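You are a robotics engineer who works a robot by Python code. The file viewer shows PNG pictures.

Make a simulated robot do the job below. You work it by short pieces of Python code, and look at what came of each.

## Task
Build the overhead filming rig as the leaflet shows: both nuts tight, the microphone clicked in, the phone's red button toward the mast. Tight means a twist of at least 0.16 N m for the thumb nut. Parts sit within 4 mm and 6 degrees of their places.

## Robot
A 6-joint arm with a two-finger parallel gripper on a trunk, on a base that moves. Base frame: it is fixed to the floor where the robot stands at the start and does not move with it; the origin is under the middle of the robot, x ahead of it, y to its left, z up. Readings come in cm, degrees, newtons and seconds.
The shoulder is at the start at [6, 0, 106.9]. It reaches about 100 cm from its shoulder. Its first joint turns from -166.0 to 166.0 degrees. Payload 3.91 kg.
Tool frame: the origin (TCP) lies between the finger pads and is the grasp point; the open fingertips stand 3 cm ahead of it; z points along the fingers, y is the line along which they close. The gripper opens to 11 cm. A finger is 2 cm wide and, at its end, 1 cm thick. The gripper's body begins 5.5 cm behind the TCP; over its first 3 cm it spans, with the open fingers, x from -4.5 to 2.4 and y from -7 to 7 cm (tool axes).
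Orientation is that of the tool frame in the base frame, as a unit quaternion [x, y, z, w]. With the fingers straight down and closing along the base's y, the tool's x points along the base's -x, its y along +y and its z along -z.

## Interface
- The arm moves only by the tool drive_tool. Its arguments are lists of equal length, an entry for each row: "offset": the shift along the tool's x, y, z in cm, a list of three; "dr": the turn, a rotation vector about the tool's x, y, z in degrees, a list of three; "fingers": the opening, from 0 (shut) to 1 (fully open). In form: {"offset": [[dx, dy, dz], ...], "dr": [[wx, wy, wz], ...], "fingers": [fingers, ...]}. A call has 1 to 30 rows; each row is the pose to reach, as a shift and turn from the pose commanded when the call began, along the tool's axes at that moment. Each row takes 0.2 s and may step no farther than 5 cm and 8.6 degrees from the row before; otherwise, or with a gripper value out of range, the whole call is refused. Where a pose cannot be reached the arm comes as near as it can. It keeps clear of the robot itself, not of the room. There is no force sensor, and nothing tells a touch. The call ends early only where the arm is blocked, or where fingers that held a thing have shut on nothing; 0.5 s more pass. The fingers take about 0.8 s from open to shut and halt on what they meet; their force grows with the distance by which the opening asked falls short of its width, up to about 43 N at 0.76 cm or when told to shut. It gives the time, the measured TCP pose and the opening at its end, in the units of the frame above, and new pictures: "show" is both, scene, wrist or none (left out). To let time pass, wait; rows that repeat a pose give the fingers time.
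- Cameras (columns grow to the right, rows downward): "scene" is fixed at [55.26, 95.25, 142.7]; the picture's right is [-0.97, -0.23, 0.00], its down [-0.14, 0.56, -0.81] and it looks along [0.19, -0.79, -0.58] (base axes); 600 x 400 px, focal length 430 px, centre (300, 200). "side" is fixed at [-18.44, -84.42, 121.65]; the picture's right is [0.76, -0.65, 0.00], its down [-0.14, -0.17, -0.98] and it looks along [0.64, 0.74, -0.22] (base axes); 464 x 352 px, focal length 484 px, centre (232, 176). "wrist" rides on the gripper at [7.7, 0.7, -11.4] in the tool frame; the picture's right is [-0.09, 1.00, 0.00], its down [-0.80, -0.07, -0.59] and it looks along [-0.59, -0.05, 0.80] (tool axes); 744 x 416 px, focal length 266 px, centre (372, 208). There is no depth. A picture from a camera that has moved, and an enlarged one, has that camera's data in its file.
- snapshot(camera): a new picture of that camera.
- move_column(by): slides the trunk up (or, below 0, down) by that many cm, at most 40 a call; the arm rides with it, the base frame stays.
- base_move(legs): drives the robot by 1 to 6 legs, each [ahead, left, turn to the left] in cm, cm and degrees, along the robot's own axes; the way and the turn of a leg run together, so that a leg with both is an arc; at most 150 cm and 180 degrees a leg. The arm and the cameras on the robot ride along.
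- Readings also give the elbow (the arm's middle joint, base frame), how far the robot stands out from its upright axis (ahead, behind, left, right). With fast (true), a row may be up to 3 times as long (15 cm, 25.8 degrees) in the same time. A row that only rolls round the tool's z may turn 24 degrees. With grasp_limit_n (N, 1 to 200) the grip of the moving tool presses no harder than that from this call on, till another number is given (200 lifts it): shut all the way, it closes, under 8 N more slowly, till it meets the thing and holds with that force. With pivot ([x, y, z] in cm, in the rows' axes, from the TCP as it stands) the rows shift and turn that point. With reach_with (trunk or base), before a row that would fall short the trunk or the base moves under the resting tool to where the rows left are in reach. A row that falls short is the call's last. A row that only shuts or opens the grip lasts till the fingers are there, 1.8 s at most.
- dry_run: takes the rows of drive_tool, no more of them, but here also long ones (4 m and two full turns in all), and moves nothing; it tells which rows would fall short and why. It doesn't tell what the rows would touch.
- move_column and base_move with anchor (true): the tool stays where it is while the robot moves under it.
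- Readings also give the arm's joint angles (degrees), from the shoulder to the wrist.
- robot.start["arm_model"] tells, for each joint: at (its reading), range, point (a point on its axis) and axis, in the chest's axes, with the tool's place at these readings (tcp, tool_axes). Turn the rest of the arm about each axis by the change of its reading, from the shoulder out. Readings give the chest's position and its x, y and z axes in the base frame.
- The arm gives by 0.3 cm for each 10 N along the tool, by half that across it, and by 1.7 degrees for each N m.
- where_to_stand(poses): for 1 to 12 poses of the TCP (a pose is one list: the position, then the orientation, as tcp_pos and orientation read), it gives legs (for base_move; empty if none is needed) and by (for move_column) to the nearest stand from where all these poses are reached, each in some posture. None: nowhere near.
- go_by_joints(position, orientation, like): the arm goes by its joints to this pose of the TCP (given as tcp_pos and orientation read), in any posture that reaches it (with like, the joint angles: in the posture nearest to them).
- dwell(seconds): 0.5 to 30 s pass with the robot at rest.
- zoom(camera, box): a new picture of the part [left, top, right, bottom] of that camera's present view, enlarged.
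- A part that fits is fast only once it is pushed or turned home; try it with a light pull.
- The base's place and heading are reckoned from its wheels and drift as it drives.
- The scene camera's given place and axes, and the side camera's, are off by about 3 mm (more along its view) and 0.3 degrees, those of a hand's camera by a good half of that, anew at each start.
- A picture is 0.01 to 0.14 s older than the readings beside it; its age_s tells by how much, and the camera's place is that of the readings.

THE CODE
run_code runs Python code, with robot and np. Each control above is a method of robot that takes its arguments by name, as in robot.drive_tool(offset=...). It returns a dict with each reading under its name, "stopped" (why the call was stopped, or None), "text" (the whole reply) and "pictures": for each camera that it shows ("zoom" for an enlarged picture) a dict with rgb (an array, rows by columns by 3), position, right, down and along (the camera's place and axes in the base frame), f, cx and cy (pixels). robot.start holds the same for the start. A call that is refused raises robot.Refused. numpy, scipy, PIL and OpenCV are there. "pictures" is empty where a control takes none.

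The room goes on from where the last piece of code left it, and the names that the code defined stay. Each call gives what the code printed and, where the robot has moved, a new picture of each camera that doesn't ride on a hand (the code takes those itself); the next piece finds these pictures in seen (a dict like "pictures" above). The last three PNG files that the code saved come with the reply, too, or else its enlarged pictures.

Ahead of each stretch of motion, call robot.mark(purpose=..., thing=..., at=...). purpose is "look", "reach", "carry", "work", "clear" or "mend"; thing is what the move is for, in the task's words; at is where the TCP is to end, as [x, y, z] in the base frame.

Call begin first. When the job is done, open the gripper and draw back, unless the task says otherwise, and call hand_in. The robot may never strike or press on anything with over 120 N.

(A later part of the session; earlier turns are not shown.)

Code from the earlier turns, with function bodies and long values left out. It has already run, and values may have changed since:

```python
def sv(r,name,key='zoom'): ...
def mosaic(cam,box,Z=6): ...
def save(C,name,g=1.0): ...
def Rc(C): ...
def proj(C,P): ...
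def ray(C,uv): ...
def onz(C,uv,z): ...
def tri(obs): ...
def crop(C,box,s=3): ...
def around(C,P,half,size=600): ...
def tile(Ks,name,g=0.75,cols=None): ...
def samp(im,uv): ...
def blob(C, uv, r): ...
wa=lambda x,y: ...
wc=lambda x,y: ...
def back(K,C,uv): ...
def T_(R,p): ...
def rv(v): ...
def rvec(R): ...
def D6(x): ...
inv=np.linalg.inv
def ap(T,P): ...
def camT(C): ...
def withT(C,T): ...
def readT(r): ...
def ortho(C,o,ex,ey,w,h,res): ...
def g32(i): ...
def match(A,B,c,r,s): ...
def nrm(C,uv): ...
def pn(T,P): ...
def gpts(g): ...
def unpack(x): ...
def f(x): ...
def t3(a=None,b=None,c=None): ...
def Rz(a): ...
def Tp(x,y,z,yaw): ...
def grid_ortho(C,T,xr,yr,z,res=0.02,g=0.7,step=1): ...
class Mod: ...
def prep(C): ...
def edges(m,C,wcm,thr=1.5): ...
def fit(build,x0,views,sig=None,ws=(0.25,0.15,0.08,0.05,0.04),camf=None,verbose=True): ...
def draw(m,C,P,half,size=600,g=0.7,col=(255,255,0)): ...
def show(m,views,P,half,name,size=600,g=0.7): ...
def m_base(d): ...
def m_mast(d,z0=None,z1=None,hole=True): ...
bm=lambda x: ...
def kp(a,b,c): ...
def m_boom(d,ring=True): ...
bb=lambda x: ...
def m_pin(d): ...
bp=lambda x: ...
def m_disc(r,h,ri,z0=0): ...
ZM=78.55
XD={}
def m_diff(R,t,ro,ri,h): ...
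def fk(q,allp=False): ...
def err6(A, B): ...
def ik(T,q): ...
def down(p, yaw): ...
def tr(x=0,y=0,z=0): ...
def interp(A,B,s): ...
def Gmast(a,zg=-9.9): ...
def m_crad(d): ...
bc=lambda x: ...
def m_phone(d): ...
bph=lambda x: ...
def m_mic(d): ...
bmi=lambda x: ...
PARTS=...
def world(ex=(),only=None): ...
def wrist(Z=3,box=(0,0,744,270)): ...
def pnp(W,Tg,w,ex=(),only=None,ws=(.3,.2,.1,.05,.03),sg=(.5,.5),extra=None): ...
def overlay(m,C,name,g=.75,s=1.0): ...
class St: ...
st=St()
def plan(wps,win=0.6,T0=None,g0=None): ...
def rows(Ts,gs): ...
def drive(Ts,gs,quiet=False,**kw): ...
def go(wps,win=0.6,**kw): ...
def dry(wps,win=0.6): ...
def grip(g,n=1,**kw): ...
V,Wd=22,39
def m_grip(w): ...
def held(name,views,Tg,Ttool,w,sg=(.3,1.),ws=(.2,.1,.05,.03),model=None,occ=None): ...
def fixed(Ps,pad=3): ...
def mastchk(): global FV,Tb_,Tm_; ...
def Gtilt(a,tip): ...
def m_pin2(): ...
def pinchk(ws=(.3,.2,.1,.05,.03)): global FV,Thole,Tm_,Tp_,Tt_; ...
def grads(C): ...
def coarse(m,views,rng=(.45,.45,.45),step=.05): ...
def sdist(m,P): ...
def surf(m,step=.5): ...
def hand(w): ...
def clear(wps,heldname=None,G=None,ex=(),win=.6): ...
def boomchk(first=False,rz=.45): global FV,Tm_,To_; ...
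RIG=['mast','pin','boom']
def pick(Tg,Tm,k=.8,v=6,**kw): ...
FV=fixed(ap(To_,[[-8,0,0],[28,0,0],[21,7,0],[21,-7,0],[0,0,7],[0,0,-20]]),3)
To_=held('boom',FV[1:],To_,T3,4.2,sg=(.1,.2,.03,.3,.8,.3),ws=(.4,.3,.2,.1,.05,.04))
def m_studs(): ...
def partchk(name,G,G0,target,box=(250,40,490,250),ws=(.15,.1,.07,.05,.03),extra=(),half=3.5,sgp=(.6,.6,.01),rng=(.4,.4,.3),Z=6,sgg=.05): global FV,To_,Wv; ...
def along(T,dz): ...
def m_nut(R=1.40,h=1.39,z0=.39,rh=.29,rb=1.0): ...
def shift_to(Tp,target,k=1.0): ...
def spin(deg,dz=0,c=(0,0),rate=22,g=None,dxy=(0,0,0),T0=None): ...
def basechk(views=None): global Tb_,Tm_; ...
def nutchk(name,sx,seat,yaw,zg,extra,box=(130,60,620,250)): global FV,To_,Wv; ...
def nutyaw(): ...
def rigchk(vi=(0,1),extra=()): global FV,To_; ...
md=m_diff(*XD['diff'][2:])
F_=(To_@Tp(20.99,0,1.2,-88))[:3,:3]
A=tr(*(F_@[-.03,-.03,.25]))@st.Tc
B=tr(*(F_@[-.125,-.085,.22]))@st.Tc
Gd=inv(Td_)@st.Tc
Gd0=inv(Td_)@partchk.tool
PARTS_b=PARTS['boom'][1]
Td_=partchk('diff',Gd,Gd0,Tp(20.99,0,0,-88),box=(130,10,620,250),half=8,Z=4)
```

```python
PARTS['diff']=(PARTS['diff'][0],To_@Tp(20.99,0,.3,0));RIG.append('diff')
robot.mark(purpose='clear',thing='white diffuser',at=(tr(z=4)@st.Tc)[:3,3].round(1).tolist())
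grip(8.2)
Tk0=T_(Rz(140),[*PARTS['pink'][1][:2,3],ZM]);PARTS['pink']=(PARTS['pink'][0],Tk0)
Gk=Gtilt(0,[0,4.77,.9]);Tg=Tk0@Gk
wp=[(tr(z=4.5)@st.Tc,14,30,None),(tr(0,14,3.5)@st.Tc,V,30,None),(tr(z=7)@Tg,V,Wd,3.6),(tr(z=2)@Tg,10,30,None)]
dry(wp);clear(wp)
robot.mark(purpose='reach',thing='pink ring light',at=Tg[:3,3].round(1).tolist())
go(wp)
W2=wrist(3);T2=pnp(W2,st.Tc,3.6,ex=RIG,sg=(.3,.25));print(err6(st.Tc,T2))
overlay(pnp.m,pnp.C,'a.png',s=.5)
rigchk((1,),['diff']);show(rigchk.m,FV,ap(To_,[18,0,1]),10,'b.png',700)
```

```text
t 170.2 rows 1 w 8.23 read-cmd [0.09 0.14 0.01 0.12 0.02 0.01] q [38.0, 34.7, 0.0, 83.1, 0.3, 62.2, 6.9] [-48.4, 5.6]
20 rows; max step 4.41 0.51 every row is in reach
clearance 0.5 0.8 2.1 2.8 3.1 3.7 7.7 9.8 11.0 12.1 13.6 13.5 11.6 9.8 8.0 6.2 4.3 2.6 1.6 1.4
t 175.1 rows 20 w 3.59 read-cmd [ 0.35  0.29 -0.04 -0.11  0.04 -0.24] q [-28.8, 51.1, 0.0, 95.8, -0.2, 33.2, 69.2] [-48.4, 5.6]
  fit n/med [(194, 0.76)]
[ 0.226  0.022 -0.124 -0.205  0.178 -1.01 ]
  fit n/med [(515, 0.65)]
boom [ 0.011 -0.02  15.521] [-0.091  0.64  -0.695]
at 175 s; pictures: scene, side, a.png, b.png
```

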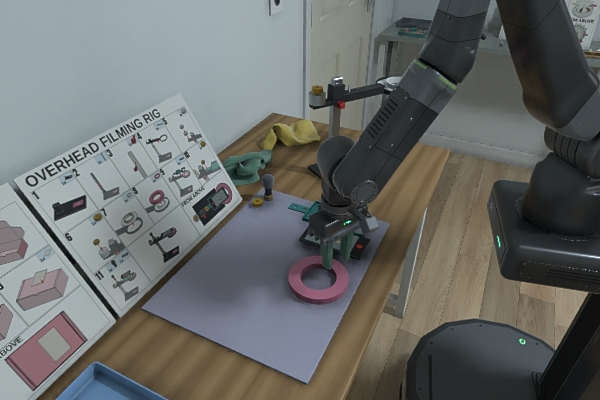

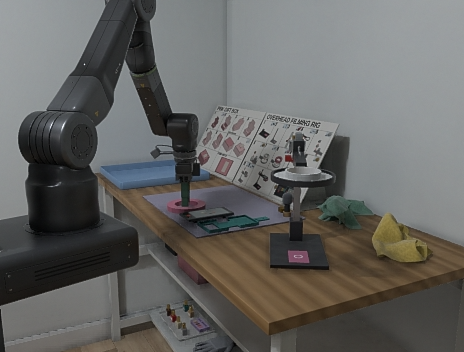

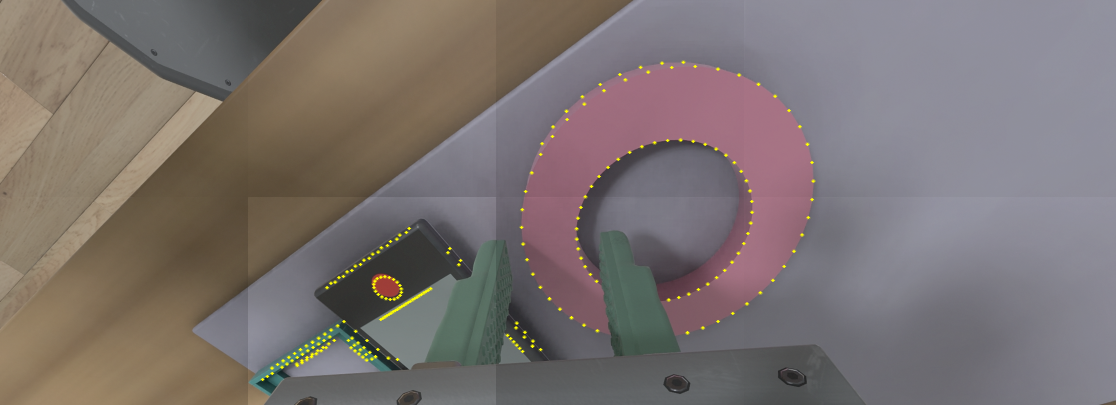

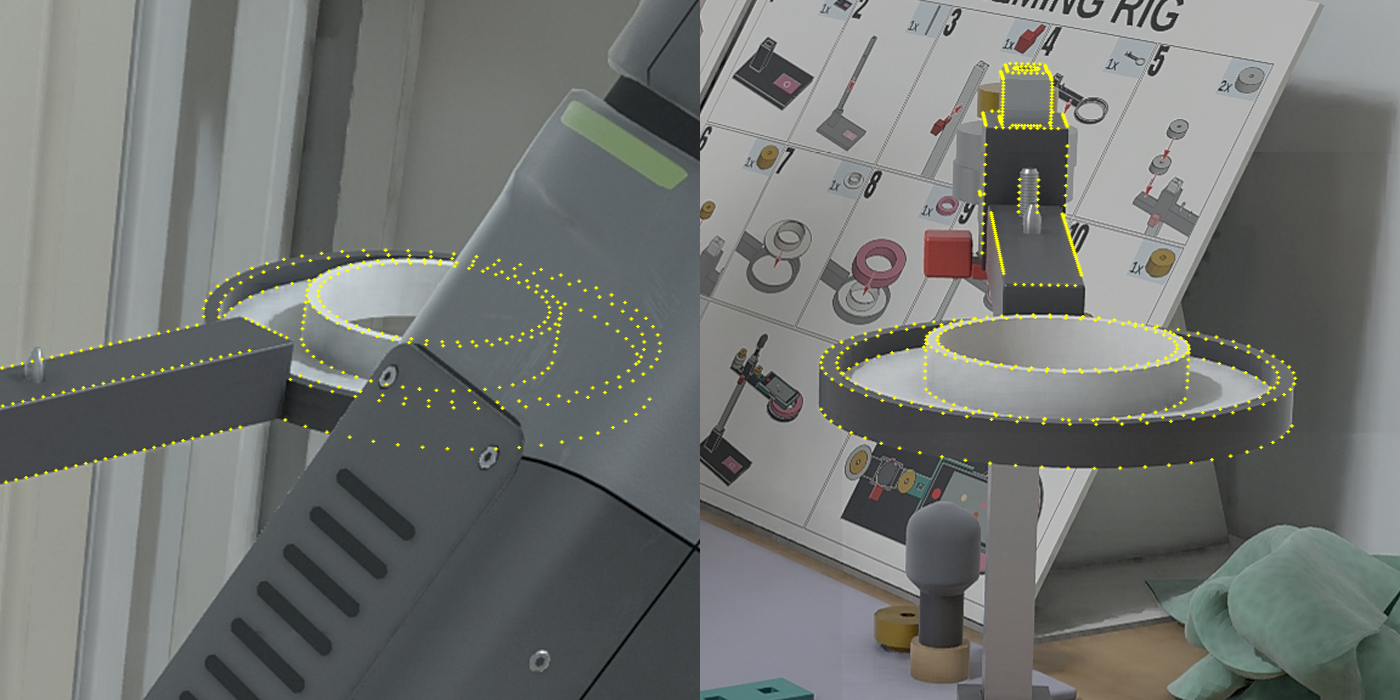

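```python
T2=pnp(W2,st.Tc,3.6,ex=RIG+['pink'],sg=(.3,.2));print(err6(st.Tc,T2))
Tk0=held('pink',[pnp.C],Tk0,T2,3.6,sg=(.3,.3,.05,.1,.1,.01));PARTS['pink']=(PARTS['pink'][0],Tk0)
pick(Tk0@Gk,T2,k=np.array([.6,.6,.5]),v=4,grasp_limit_n=200)
W3=wrist(3);T3=pnp(W3,st.Tc,st.r['width'],ex=RIG+['pink'],sg=(.2,.2));print(err6(st.Tc,T3))
Tk_=held('pink',[pnp.C],Tk0,T3,st.r['width'],sg=(.3,.3,.05,.5,.5,.01))
Gk=inv(Tk_)@T3;print(Gk)
Tst=To_@Tp(20.99,0,0,-80)
wp=[(tr(z=6)@st.Tc,14,30,None),(tr(1,20,0)@Tst@tr(z=6)@Gk,V,30,None),(Tst@tr(z=5.5)@Gk,18,30,None),(Tst@tr(z=3.2)@Gk,6,30,None),(Tst@tr(z=2.6)@Gk,1.3,30,None)]
dry(wp);clear(wp,'pink',Gk)
robot.mark(purpose='carry',thing='pink ring light',at=(Tst@tr(z=1.05)@Gk)[:3,3].round(1).tolist())
go(wp)
Gk0=Gk.copy();Tk_=partchk('pink',Gk,Gk0,Tp(20.99,0,1.9,-80),extra=['w1','w2','diff'],box=(250,10,744,250),half=8,Z=4,sgp=(1,1,.01),ws=(.25,.15,.1,.07,.05,.03))
```

```text
fit n/med [(86, 0.45)]
[-0.014  0.103 -0.023 -0.     0.048 -0.263]
  fit n/med [(48, 1.39)]
  held pink [ 0.146  0.035 -0.019 -0.008 -0.023 -0.   ] [0.016 0.01  0.021 0.097 0.097 0.01 ]
t 177.1 rows 7 w 2.33 read-cmd [ 0.04  0.12 -0.09 -0.24  0.07 -0.24] q [-29.0, 53.4, 0.0, 96.2, -0.3, 30.6, 69.5] [-48.4, 5.6]
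  fit n/med [(83, 0.29)]
[ 0.032 -0.053 -0.002  0.032  0.044 -0.09 ]
  fit n/med [(82, 0.37)]
  held pink [-0.1    0.048  0.114 -0.279  0.107 -0.   ] [0.006 0.006 0.011 0.127 0.138 0.01 ]
[[ 1.    -0.002  0.003 -0.012]
 [-0.002 -1.     0.005  4.766]
 [ 0.003 -0.005 -1.     3.819]
 [ 0.     0.     0.     1.   ]]
25 rows; max step 4.32 0.41 every row is in reach
clearance 1.9/2.6 2.1/2.6 3.7/3.4 5.8/5.0 8.0/7.1 10.1/9.2 12.2/11.3 14.5/13.5 14.8/14.9 13.8/11.9 13.2/9.5 12.7/7.7 10.4/7.0 8.0/6.4 6.0/4.7 5.2/3.5 4.6/3.4 4.5/3.4 4.3/3.1 3.5/2.4 2.5/1.4 1.9/0.9 1.7/0.6 1.5/0.5 1.5/0.5
t 183.0 rows 25 w 2.33 read-cmd [ 0.18  0.2  -0.06  0.06 -0.05 -0.04] q [43.5, 34.1, 0.0, 79.4, 0.4, 66.6, -7.7] [-48.4, 5.6]
coarse [-0.    0.05  0.  ] [-0.   -0.15 -0.05]
  fit n/med [(833, 0.55), (523, 0.95), (320, 0.7)]
[[ 0.012  0.046 -0.015  0.01  -0.033 -0.123]
 [ 0.024 -0.097  0.016 -0.153 -0.124 -0.   ]
 [-0.01  -0.014 -0.027 -0.007  0.248 -0.025]]
part from target [-0.095  0.055  0.67 ] [-0.187 -0.129  0.123] | boom [-0.012 -0.01  15.506] [-0.082  0.606 -0.818] | tool err [ 0.04  -0.054 -0.073  0.058 -0.193 -0.027]
at 183 s; pictures: scene, side, a.png
```

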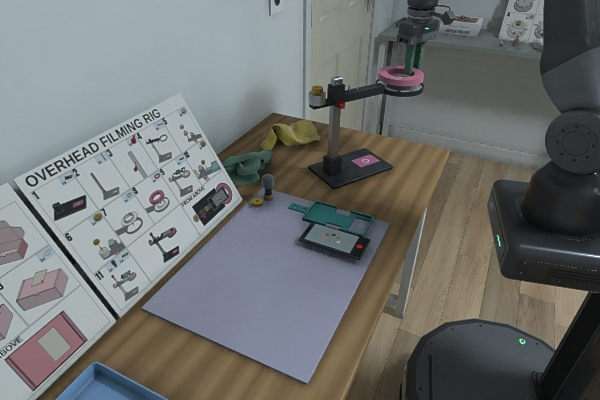

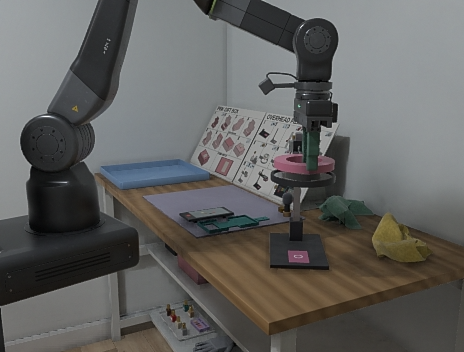

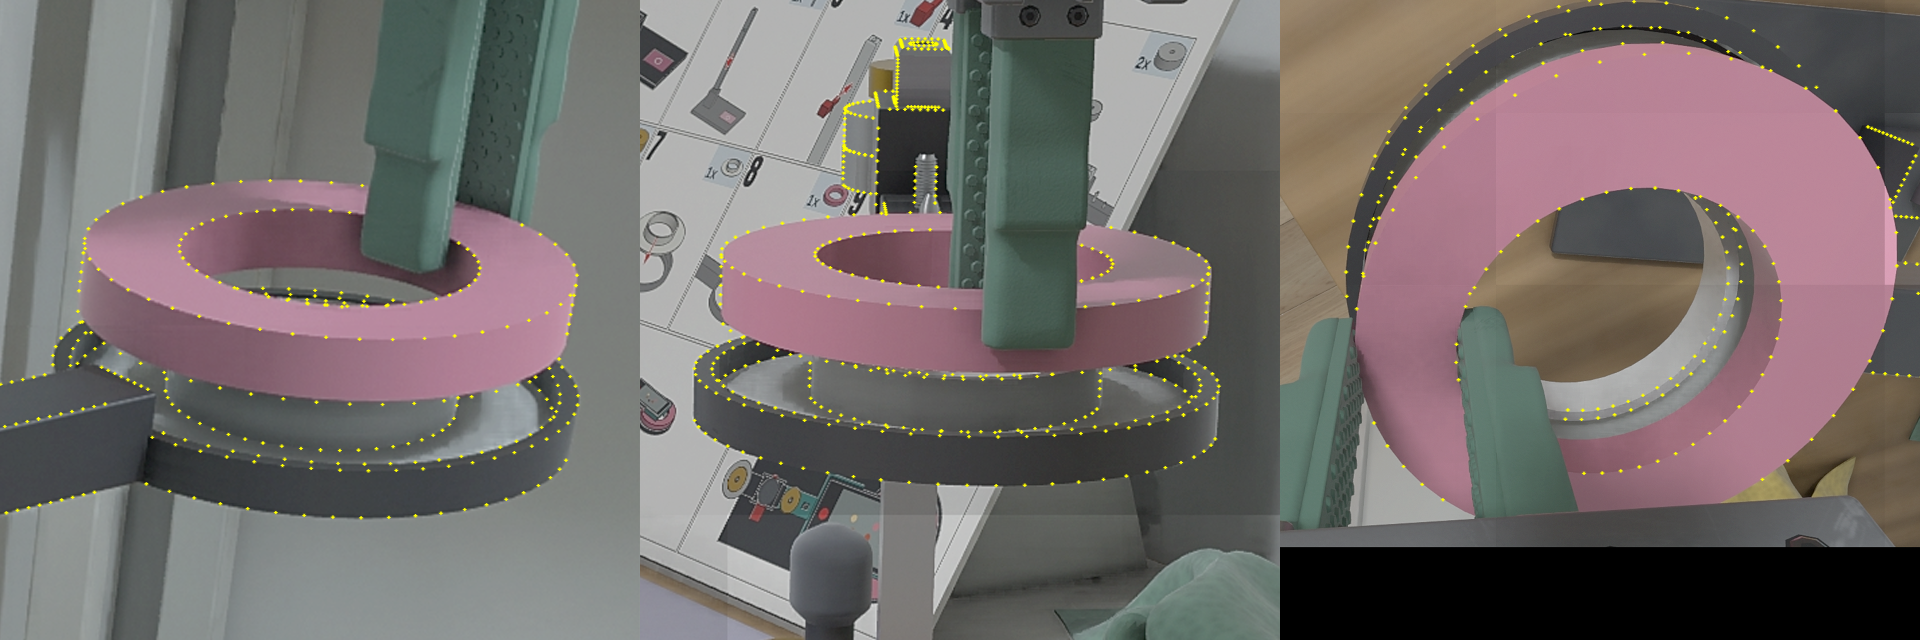

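```python
Tdd=held('diff',FV+[Wv],PARTS['diff'][1],partchk.tool,2.33,sg=(.1,.1,.05,.1,.1,.01),ws=(.15,.1,.05,.04),occ=world(only=('boom',))+PARTS['pink'][0].at(Tk_))
PARTS['diff']=(PARTS['diff'][0],Tdd);od=(inv(To_)@Tdd)[:3,3];print(od)
cx,cy=20.99+(od[0]-20.99)*.6,od[1]*.6
Gk=inv(Tk_)@st.Tc;Gk0=inv(Tk_)@partchk.tool
A=shift_to(Tk_,Tp(cx,cy,2.05,-80),.8)
go([(A,.8,5,None)],win=.3)
Tk_=partchk('pink',Gk,Gk0,Tp(cx,cy,1.9,-80),extra=['w1','w2','diff'],box=(250,10,744,250),half=8,Z=4,sgp=(1,1,.01))
```

```text
fit n/med [(41, 0.61), (63, 0.47), (61, 0.62)]
  held diff [ 0.041  0.059 -0.003 -0.026 -0.05  -0.   ] [0.005 0.004 0.005 0.065 0.066 0.01 ]
[21.031  0.059  0.297]
t 184.2 rows 5 w 2.33 read-cmd [-0.05  0.24  0.15  0.06 -0.05 -0.04] q [43.6, 34.2, 0.0, 80.0, 0.4, 65.9, -7.7] [-48.4, 5.6]
coarse [-0. -0.  0.] [-0.1   0.05  0.1 ]
  fit n/med [(829, 0.52), (488, 0.63), (359, 0.86)]
[[-0.012 -0.007  0.005  0.009  0.014  0.024]
 [-0.004 -0.005 -0.039  0.089 -0.103  0.   ]
 [ 0.011  0.001 -0.006 -0.06   0.018  0.015]]
part from target [0.097 0.029 0.211] [-0.086 -0.244  0.1  ] | boom [-0.024 -0.016 15.511] [-0.073  0.62  -0.794] | tool err [-0.057  0.001 -0.016  0.084 -0.107 -0.011]
at 184 s; pictures: scene, side, a.png
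```

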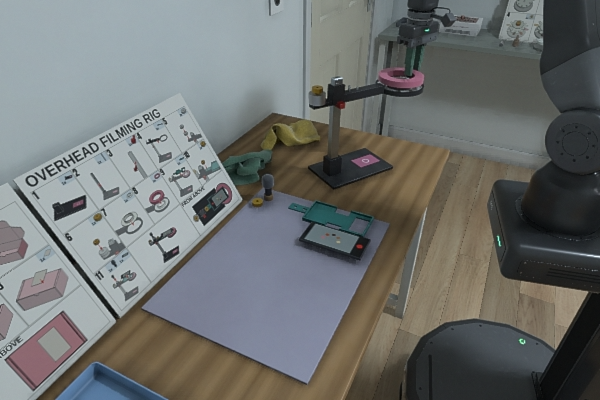

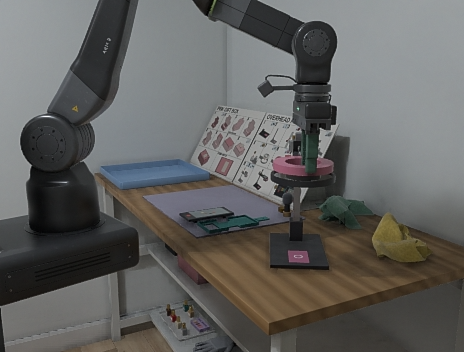

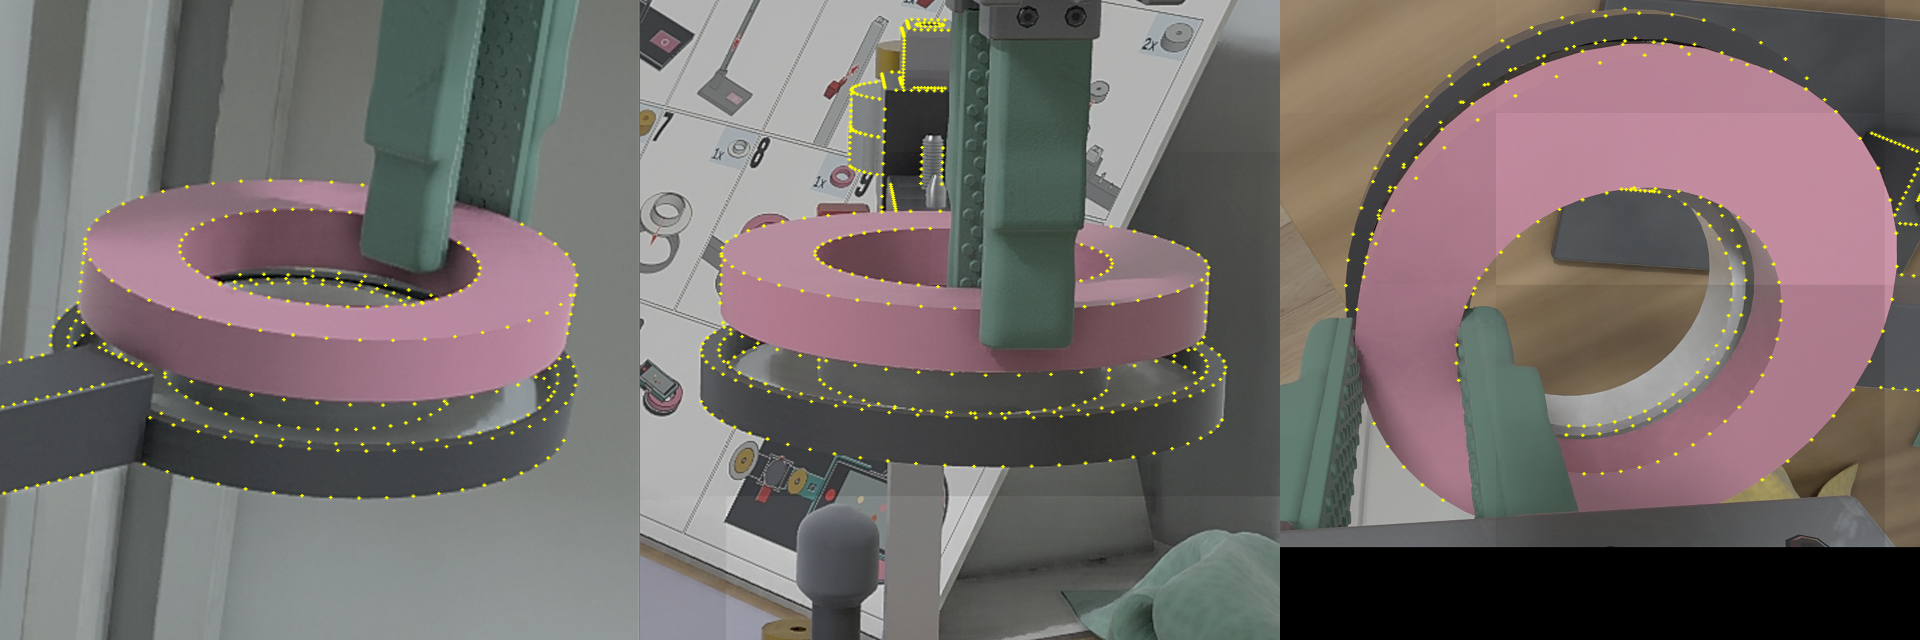

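```python
Gk=inv(Tk_)@st.Tc
A=shift_to(Tk_,Tp(cx,cy,2.03,-80),.8)
go([(A,.4,5,None),(along(A,-.5),.7,5,None)],win=.3)
Tk_=partchk('pink',Gk,Gk0,Tp(20.99,0,1.9,-80),extra=['w1','w2','diff'],box=(250,10,744,250),half=8,Z=4,sgp=(1,1,.01))
```

```text
t 185.7 rows 7 w 2.33 read-cmd [ 0.18  0.37 -0.04  0.06 -0.05 -0.04] q [43.4, 34.8, 0.0, 80.3, 0.4, 65.1, -7.6] [-48.4, 5.6]
coarse [-0. -0.  0.] [ 0.05  0.05 -0.05]
  fit n/med [(804, 0.49), (494, 0.77), (351, 0.71)]
[[-0.007 -0.005 -0.    -0.018 -0.024 -0.066]
 [-0.032 -0.04  -0.035  0.009  0.045 -0.   ]
 [ 0.001  0.003 -0.002 -0.118  0.013 -0.006]]
part from target [-0.081 -0.062 -0.464] [-0.097 -0.177  0.165] | boom [-0.031 -0.021 15.511] [-0.091  0.596 -0.86 ] | tool err [ 0.044  0.058 -0.101  0.101 -0.168 -0.032]
at 186 s; pictures: scene, side, a.png
```

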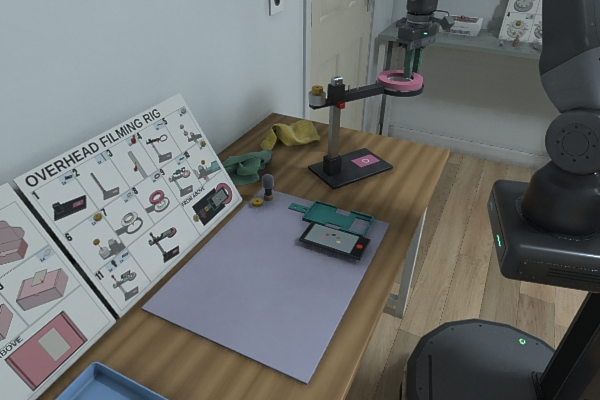

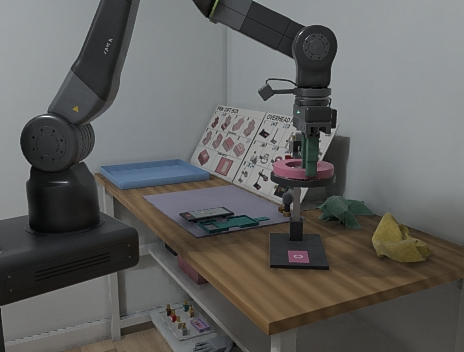

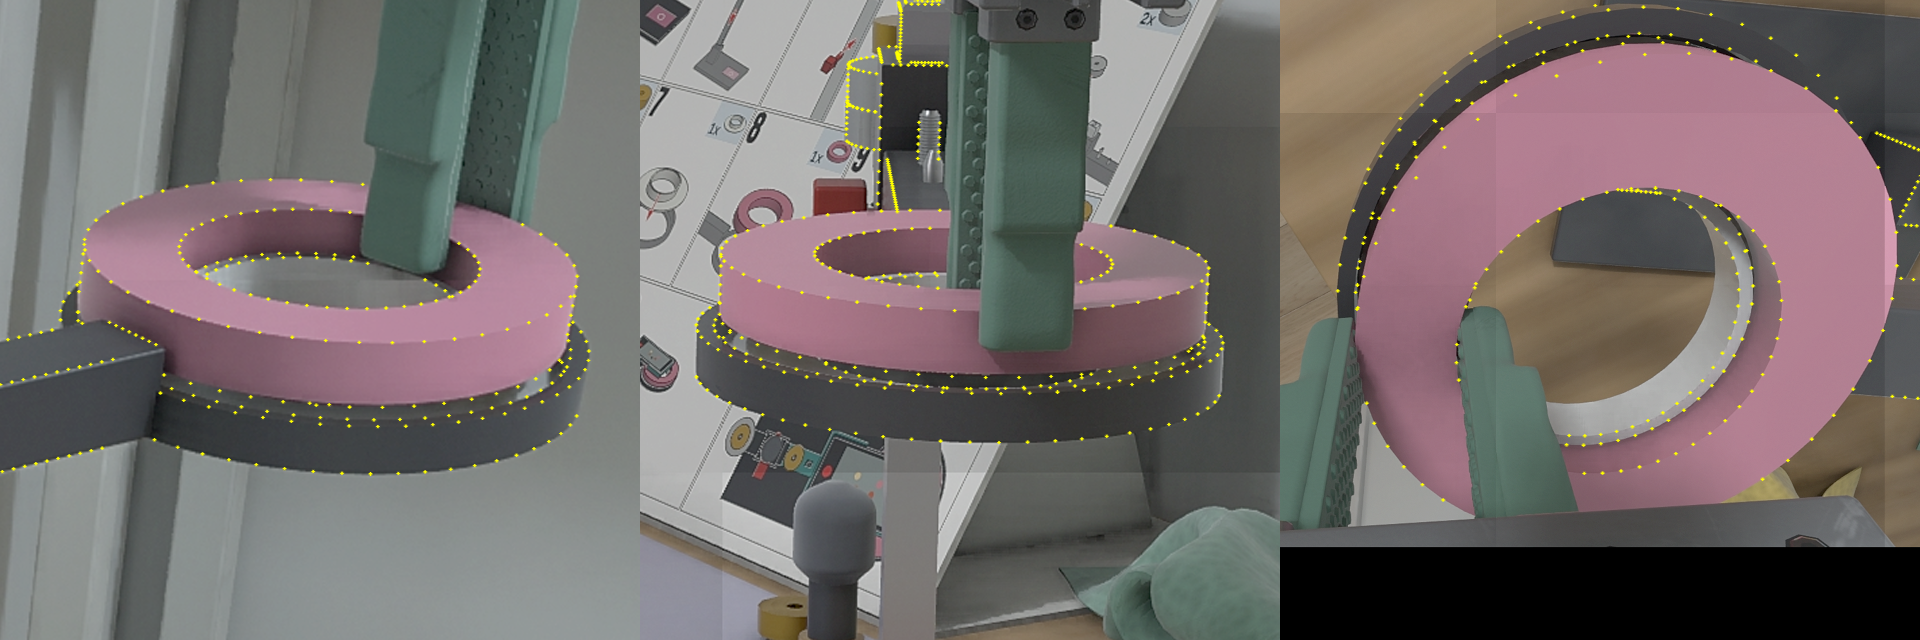

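```python
Gk=inv(Tk_)@st.Tc
A=shift_to(Tk_,Tp(20.99,0,1.33,-80),.6)
go([(A,.4,5,None),(along(A,-.3),.6,5,None)],win=.3)
Tk_=partchk('pink',Gk,Gk0,Tp(20.99,0,1.2,-80),extra=['w1','w2'],box=(250,10,744,250),half=8,Z=4,sgp=(1,1,.01))
```

```text
t 187.3 rows 6 w 2.33 read-cmd [ 0.12  0.27  0.09  0.06 -0.05 -0.04] q [43.4, 35.0, 0.0, 80.5, 0.4, 64.6, -7.6] [-48.4, 5.6]
coarse [-0.   -0.05  0.  ] [-0.  -0.   0.1]
  fit n/med [(764, 0.47), (451, 0.68), (282, 0.65)]
[[-0.016 -0.029 -0.006 -0.096  0.03   0.005]
 [-0.028 -0.04  -0.02  -0.011  0.021 -0.   ]
 [ 0.004  0.009  0.015 -0.029  0.015 -0.031]]
part from target [-0.053 -0.088 -0.072] [-0.061 -0.067  0.16 ] | boom [-0.011 -0.014 15.505] [-0.186  0.627 -0.854] | tool err [ 0.084  0.078  0.003  0.024 -0.141 -0.057]
at 187 s; pictures: scene, side, a.png
```

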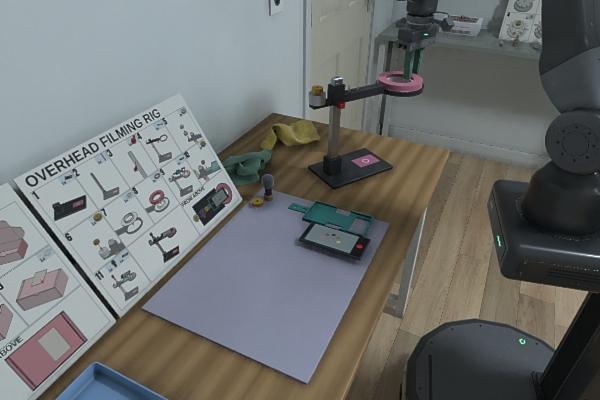

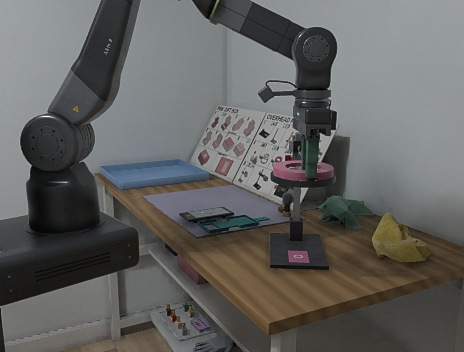

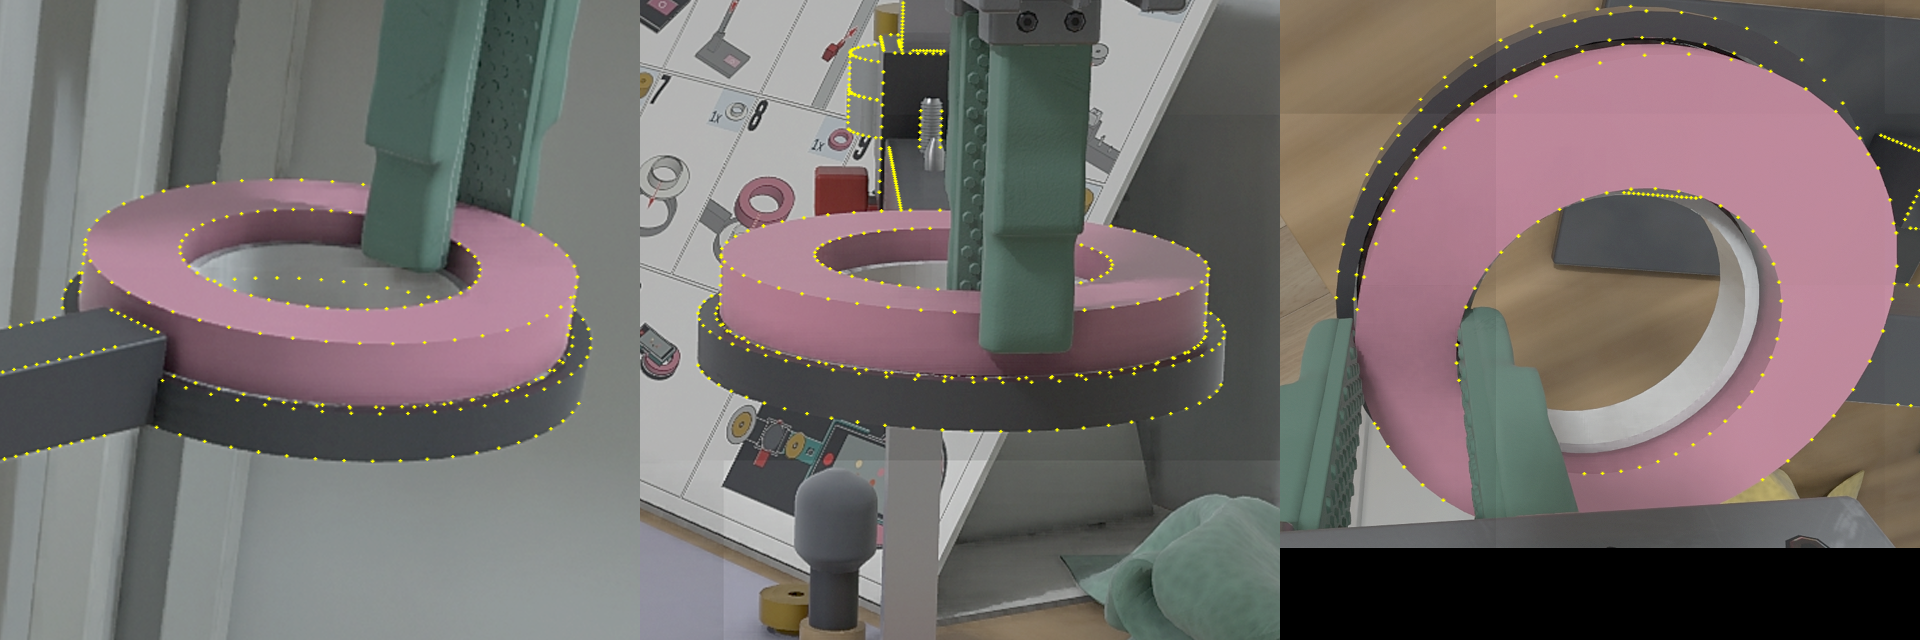

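```python
A=shift_to(Tk_,Tp(20.99,0,1.125,-80),.6)
drive([A,A,A],[0,0,3.3])
rigchk((0,1),['w1','w2'])
Tk_=held('pink',FV,To_@Tp(20.99,0,.6,-80),st.Tc,3.3,sg=(.1,.1,.3,2,2,.01),ws=(.5,.4,.3,.2,.1,.05),occ=world(only=('boom',)))
E=inv(To_)@Tk_;print(E[:3,3],rvec(E[:3,:3]));show(held.m+rigchk.m,FV,ap(To_,[20,0,1]),8,'a.png',700)
```

```text
t 188.5 rows 3 w 3.36 read-cmd [ 0.06  0.35  0.03  0.02 -0.15 -0.04] q [43.6, 35.0, 0.0, 80.7, 0.5, 64.5, -7.8] [-48.4, 5.6]
  fit n/med [(553, 0.57), (308, 1.04)]
boom [ 0.112 -0.064 15.514] [-0.023  1.075 -0.169]
  fit n/med [(97, 0.35), (85, 0.28)]
  held pink [ 0.033  0.007 -0.004  0.077  0.059 -0.   ] [0.006 0.009 0.003 0.054 0.054 0.01 ]
[21.002 -0.032  0.596] [  0.105  -0.005 -80.   ]
at 188 s; pictures: scene, side, a.png
```

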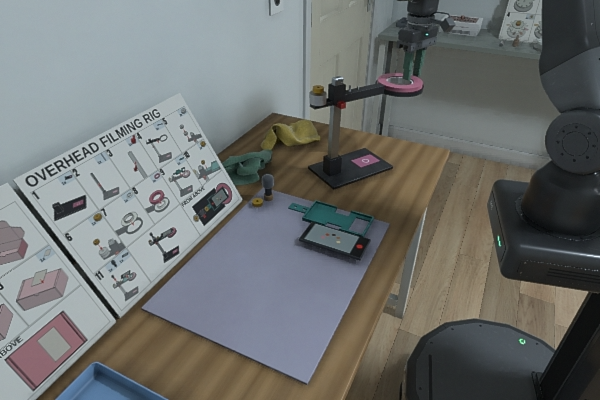

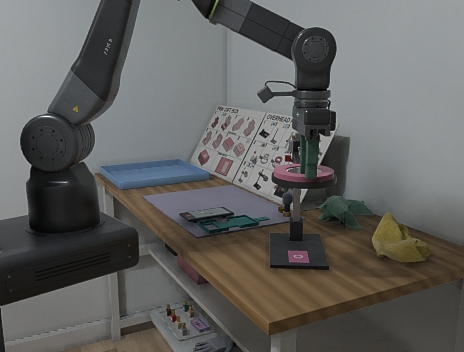

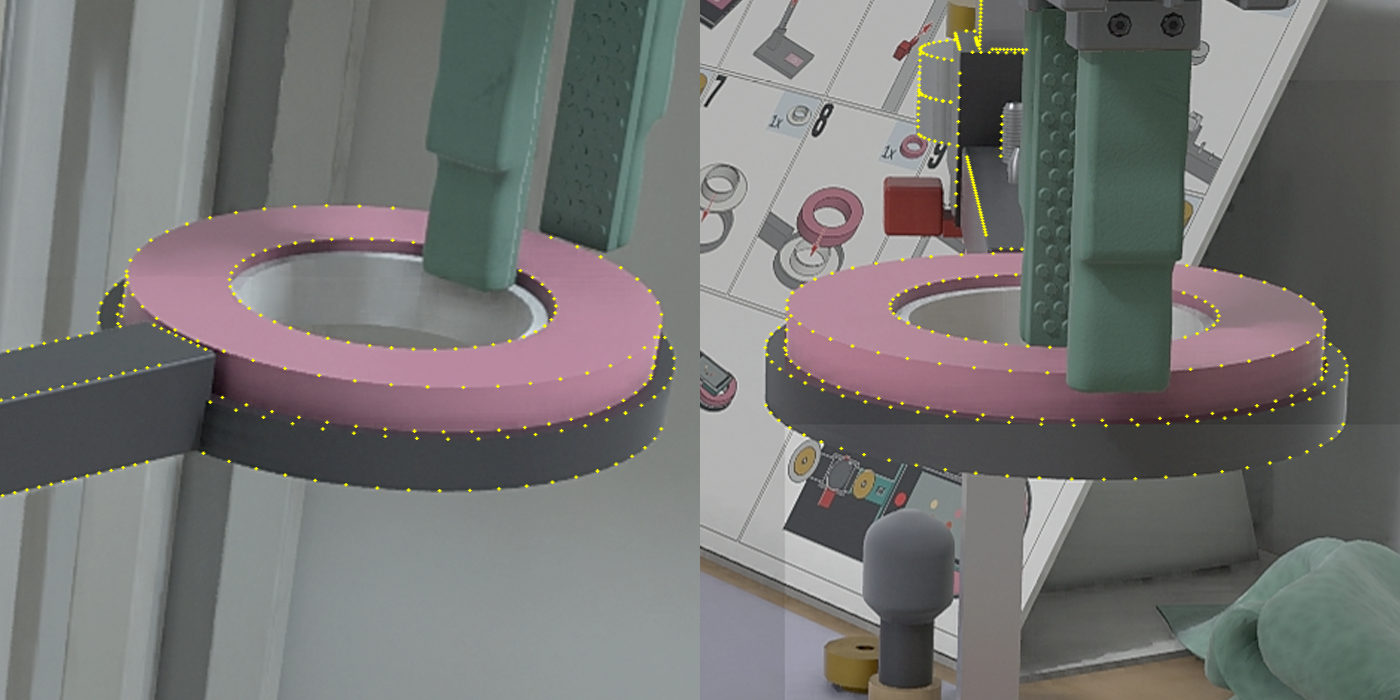

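```python
PARTS['pink']=(PARTS['pink'][0],Tk_);RIG.append('pink')
Gc=Gtilt(0,[5.15,0,.16]);Tc0=PARTS['cradle'][1];Tg=Tc0@Gc
wp=[(tr(z=3.5)@st.Tc,14,30,None),(tr(1,17,2.5)@st.Tc,V,30,None),(tr(z=9)@Tg,V,Wd,9.0),(tr(z=2.4)@Tg,10,30,None)]
dry(wp);clear(wp)
```

```text
19 rows; max step 4.3 3.11 every row is in reach
clearance 0.4 1.4 2.8 3.0 2.8 3.0 5.2 5.1 6.9 5.5 4.9 4.4 5.4 6.3 5.9 4.0 2.2 1.4 1.2
at 188 s; pictures: scene, side
```

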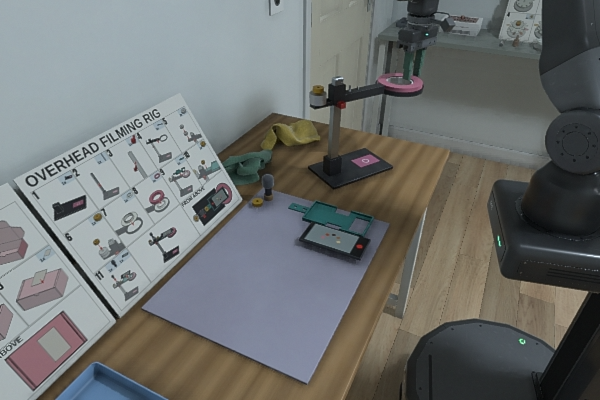

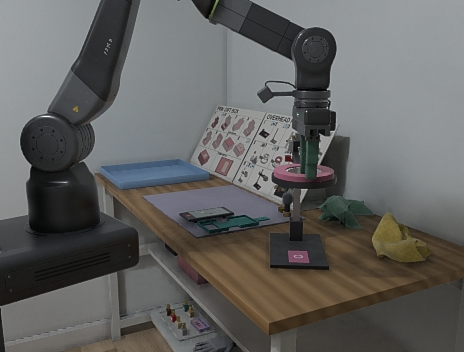

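```python
robot.mark(purpose='reach',thing='phone cradle',at=Tg[:3,3].round(1).tolist())
go(wp)
W2=wrist(3);T2=pnp(W2,st.Tc,9,ex=RIG,sg=(.3,.25));print(err6(st.Tc,T2))
overlay(pnp.m,pnp.C,'a.png',s=.6)
```

```text
t 193.3 rows 19 w 8.98 read-cmd [ 0.09  0.3   0.1  -0.11  0.01 -0.13] q [-4.8, 54.7, 0.0, 86.0, -0.2, 39.3, 18.0] [-48.4, 5.6]
  fit n/med [(312, 0.41)]
[ 0.042 -0.012  0.048 -0.271  0.041 -0.078]
at 193 s; pictures: scene, side, a.png
```

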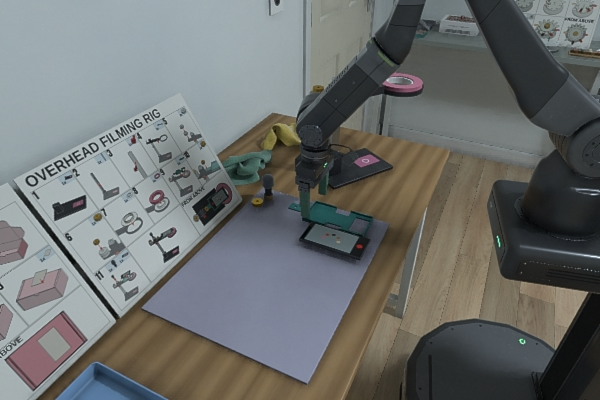

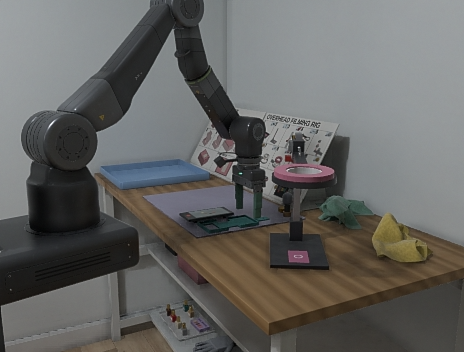

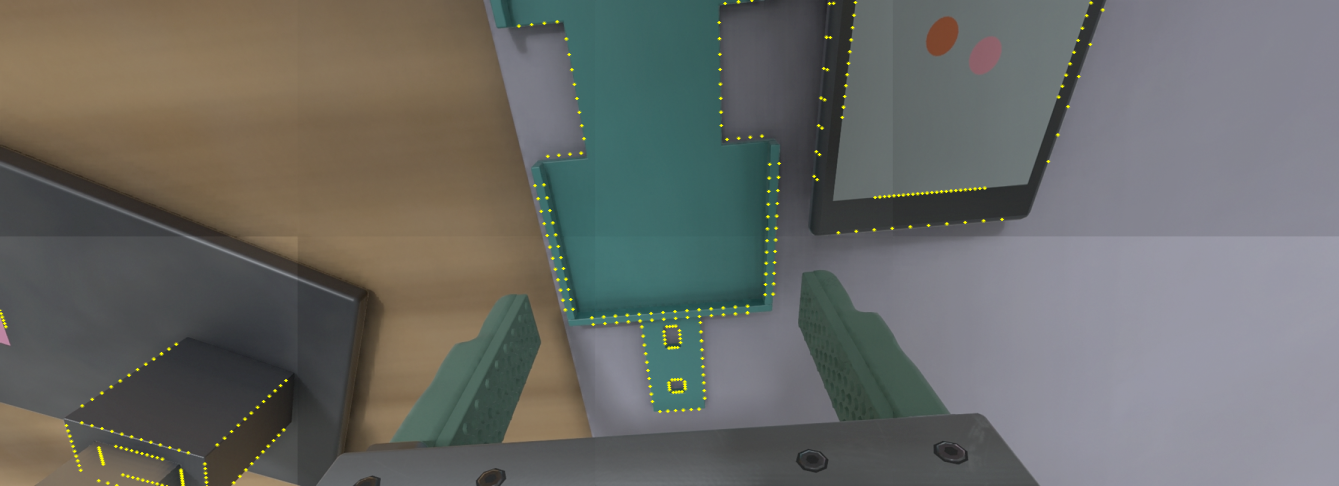

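```python
pick(Tg,T2,k=.3,v=5,grasp_limit_n=30)
W3=wrist(3);T3=pnp(W3,st.Tc,st.r['width'],ex=RIG+['cradle'],sg=(.15,.2));print(err6(st.Tc,T3))
Tc_=held('cradle',[pnp.C],Tc0,T3,st.r['width'],sg=(.3,.3,.05,.2,.2,1))
Gc=inv(Tc_)@T3;print(Gc)
Tst=To_@tr(3.99,0,0)
H=Tst@tr(z=9)@Gc
wp=[(tr(z=6)@st.Tc,14,30,None),(tr(-3,-3,27)@st.Tc@Tp(0,0,0,-25),V,30,None),(H,16,30,None),(Tst@tr(z=5)@Gc,6,30,None),(Tst@tr(z=4.4)@Gc,2,30,None)]
dry(wp);clear(wp,'cradle',Gc)
```

```text
t 195.4 rows 7 w 7.82 read-cmd [ 0.1   0.35 -0.1  -0.11  0.01 -0.13] q [-4.8, 57.6, 0.0, 85.8, -0.2, 36.6, 17.9] [-48.4, 5.6]
  fit n/med [(86, 0.1)]
[-0.005 -0.043 -0.063 -0.037  0.024 -0.03 ]
  fit n/med [(126, 0.48)]
  held cradle [ 0.03   0.044  0.05  -0.031 -0.109  0.007] [0.007 0.006 0.016 0.154 0.124 0.043]
[[ 1.    -0.001 -0.002  5.135]
 [-0.001 -1.     0.001 -0.004]
 [-0.002 -0.001 -1.     3.023]
 [ 0.     0.     0.     1.   ]]
22 rows; max step 4.42 5.15 every row is in reach
clearance 0.8/1.2 0.8/1.2 2.9/3.0 6.3/5.4 6.5/7.9 6.1/9.3 6.4/7.7 6.3/7.1 5.4/6.1 4.1/4.8 2.9/3.8 1.3/1.9 1.6/1.4 3.6/1.8 6.1/2.1 6.7/2.3 6.0/2.0 4.9/1.6 4.1/1.0 3.7/0.8 3.6/0.8 3.5/0.8
at 195 s; pictures: scene, side, 1708_zoom.png, 1709_zoom.png, 1710_zoom.png
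```

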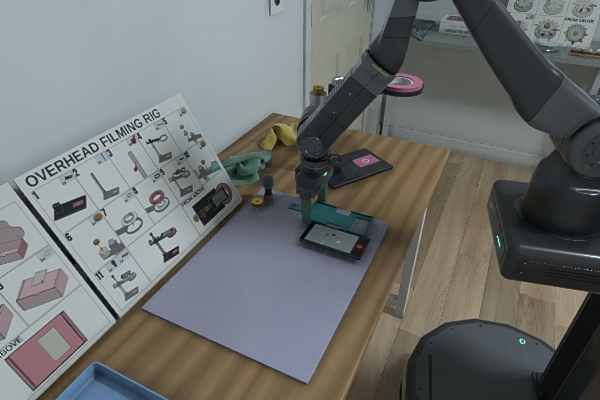

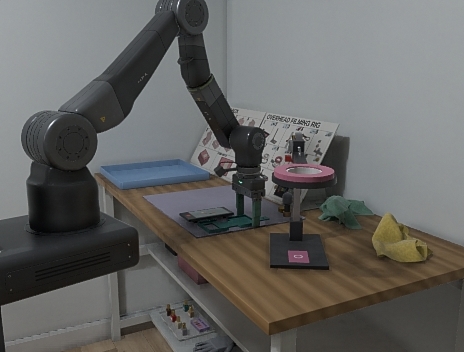

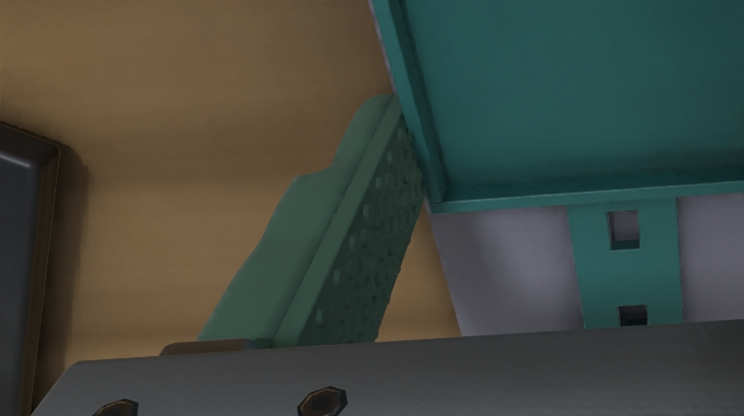

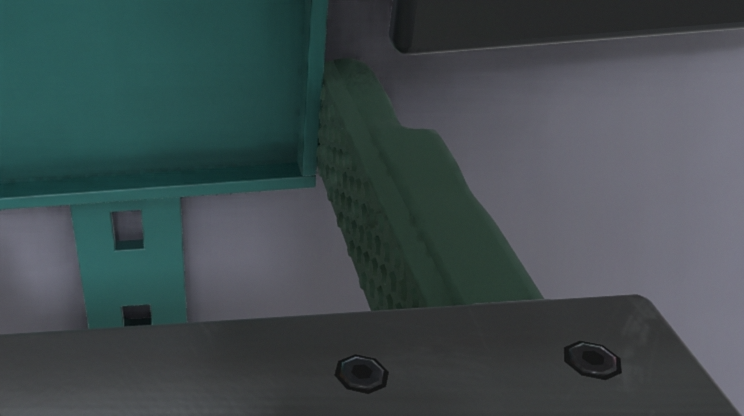

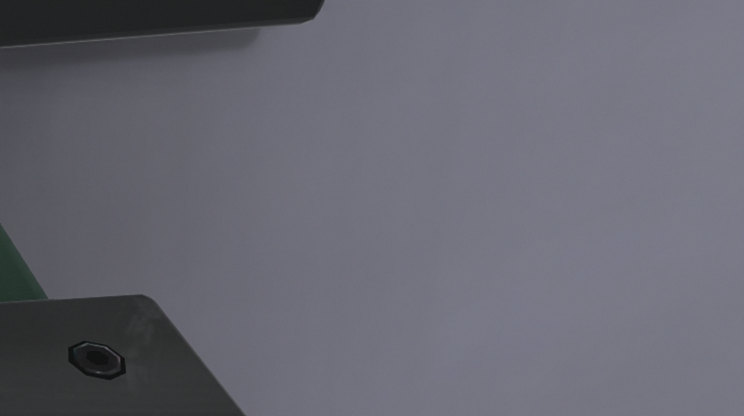

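```python
wp=[(tr(z=6)@st.Tc,14,30,None),(tr(-5,-3,31)@st.Tc@Tp(0,0,0,-28),V,30,None),(Tst@tr(1.2,0,9.5)@Gc,16,30,None),(Tst@tr(z=5)@Gc,6,30,None),(Tst@tr(z=4.4)@Gc,2,30,None)]
dry(wp);clear(wp,'cradle',Gc)
robot.mark(purpose='carry',thing='phone cradle',at=(Tst@tr(z=2.2)@Gc)[:3,3].round(1).tolist())
go(wp)
Gc0=Gc.copy();Tc_=partchk('cradle',Gc,Gc0,tr(3.99,0,3.9),extra=['w1','w2','pink'],box=(190,0,560,250),half=6,Z=4,sgp=(1,1,1),ws=(.25,.15,.1,.07,.05,.03))
```

```text
24 rows; max step 4.35 4.75 every row is in reach
clearance 0.8/1.2 0.8/1.2 2.9/3.0 6.2/5.5 6.7/8.1 6.5/9.8 7.1/8.4 7.4/8.2 8.0/8.7 8.1/8.8 7.1/7.6 5.1/5.8 3.8/4.2 3.6/3.5 4.9/3.3 6.9/3.0 7.4/3.4 6.8/3.2 5.8/2.4 4.8/1.7 4.1/1.0 3.7/0.8 3.6/0.8 3.5/0.8
t 201.1 rows 24 w 7.81 read-cmd [ 0.1   0.32  0.1   0.18  0.02 -0.21] q [25.7, 33.5, 0.0, 77.9, 1.3, 68.2, -70.7] [-48.4, 5.6]
coarse [-0.05 -0.05  0.  ] [-0.05 -0.05  0.05]
  fit n/med [(942, 0.55), (675, 0.66), (143, 0.53)]
[[-0.065 -0.008  0.002  0.004  0.031  0.105]
 [-0.041 -0.     0.057 -0.067  0.194 -0.095]
 [-0.005  0.004 -0.003 -0.128  0.092 -0.007]]
part from target [0.02  0.    0.608] [-0.072  0.163 -0.2  ] | boom [ 0.118 -0.072 15.517] [-0.018  1.106 -0.064] | tool err [-0.025 -0.031  0.08   0.341 -0.065 -0.098]
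at 201 s; pictures: scene, side, a.png
```

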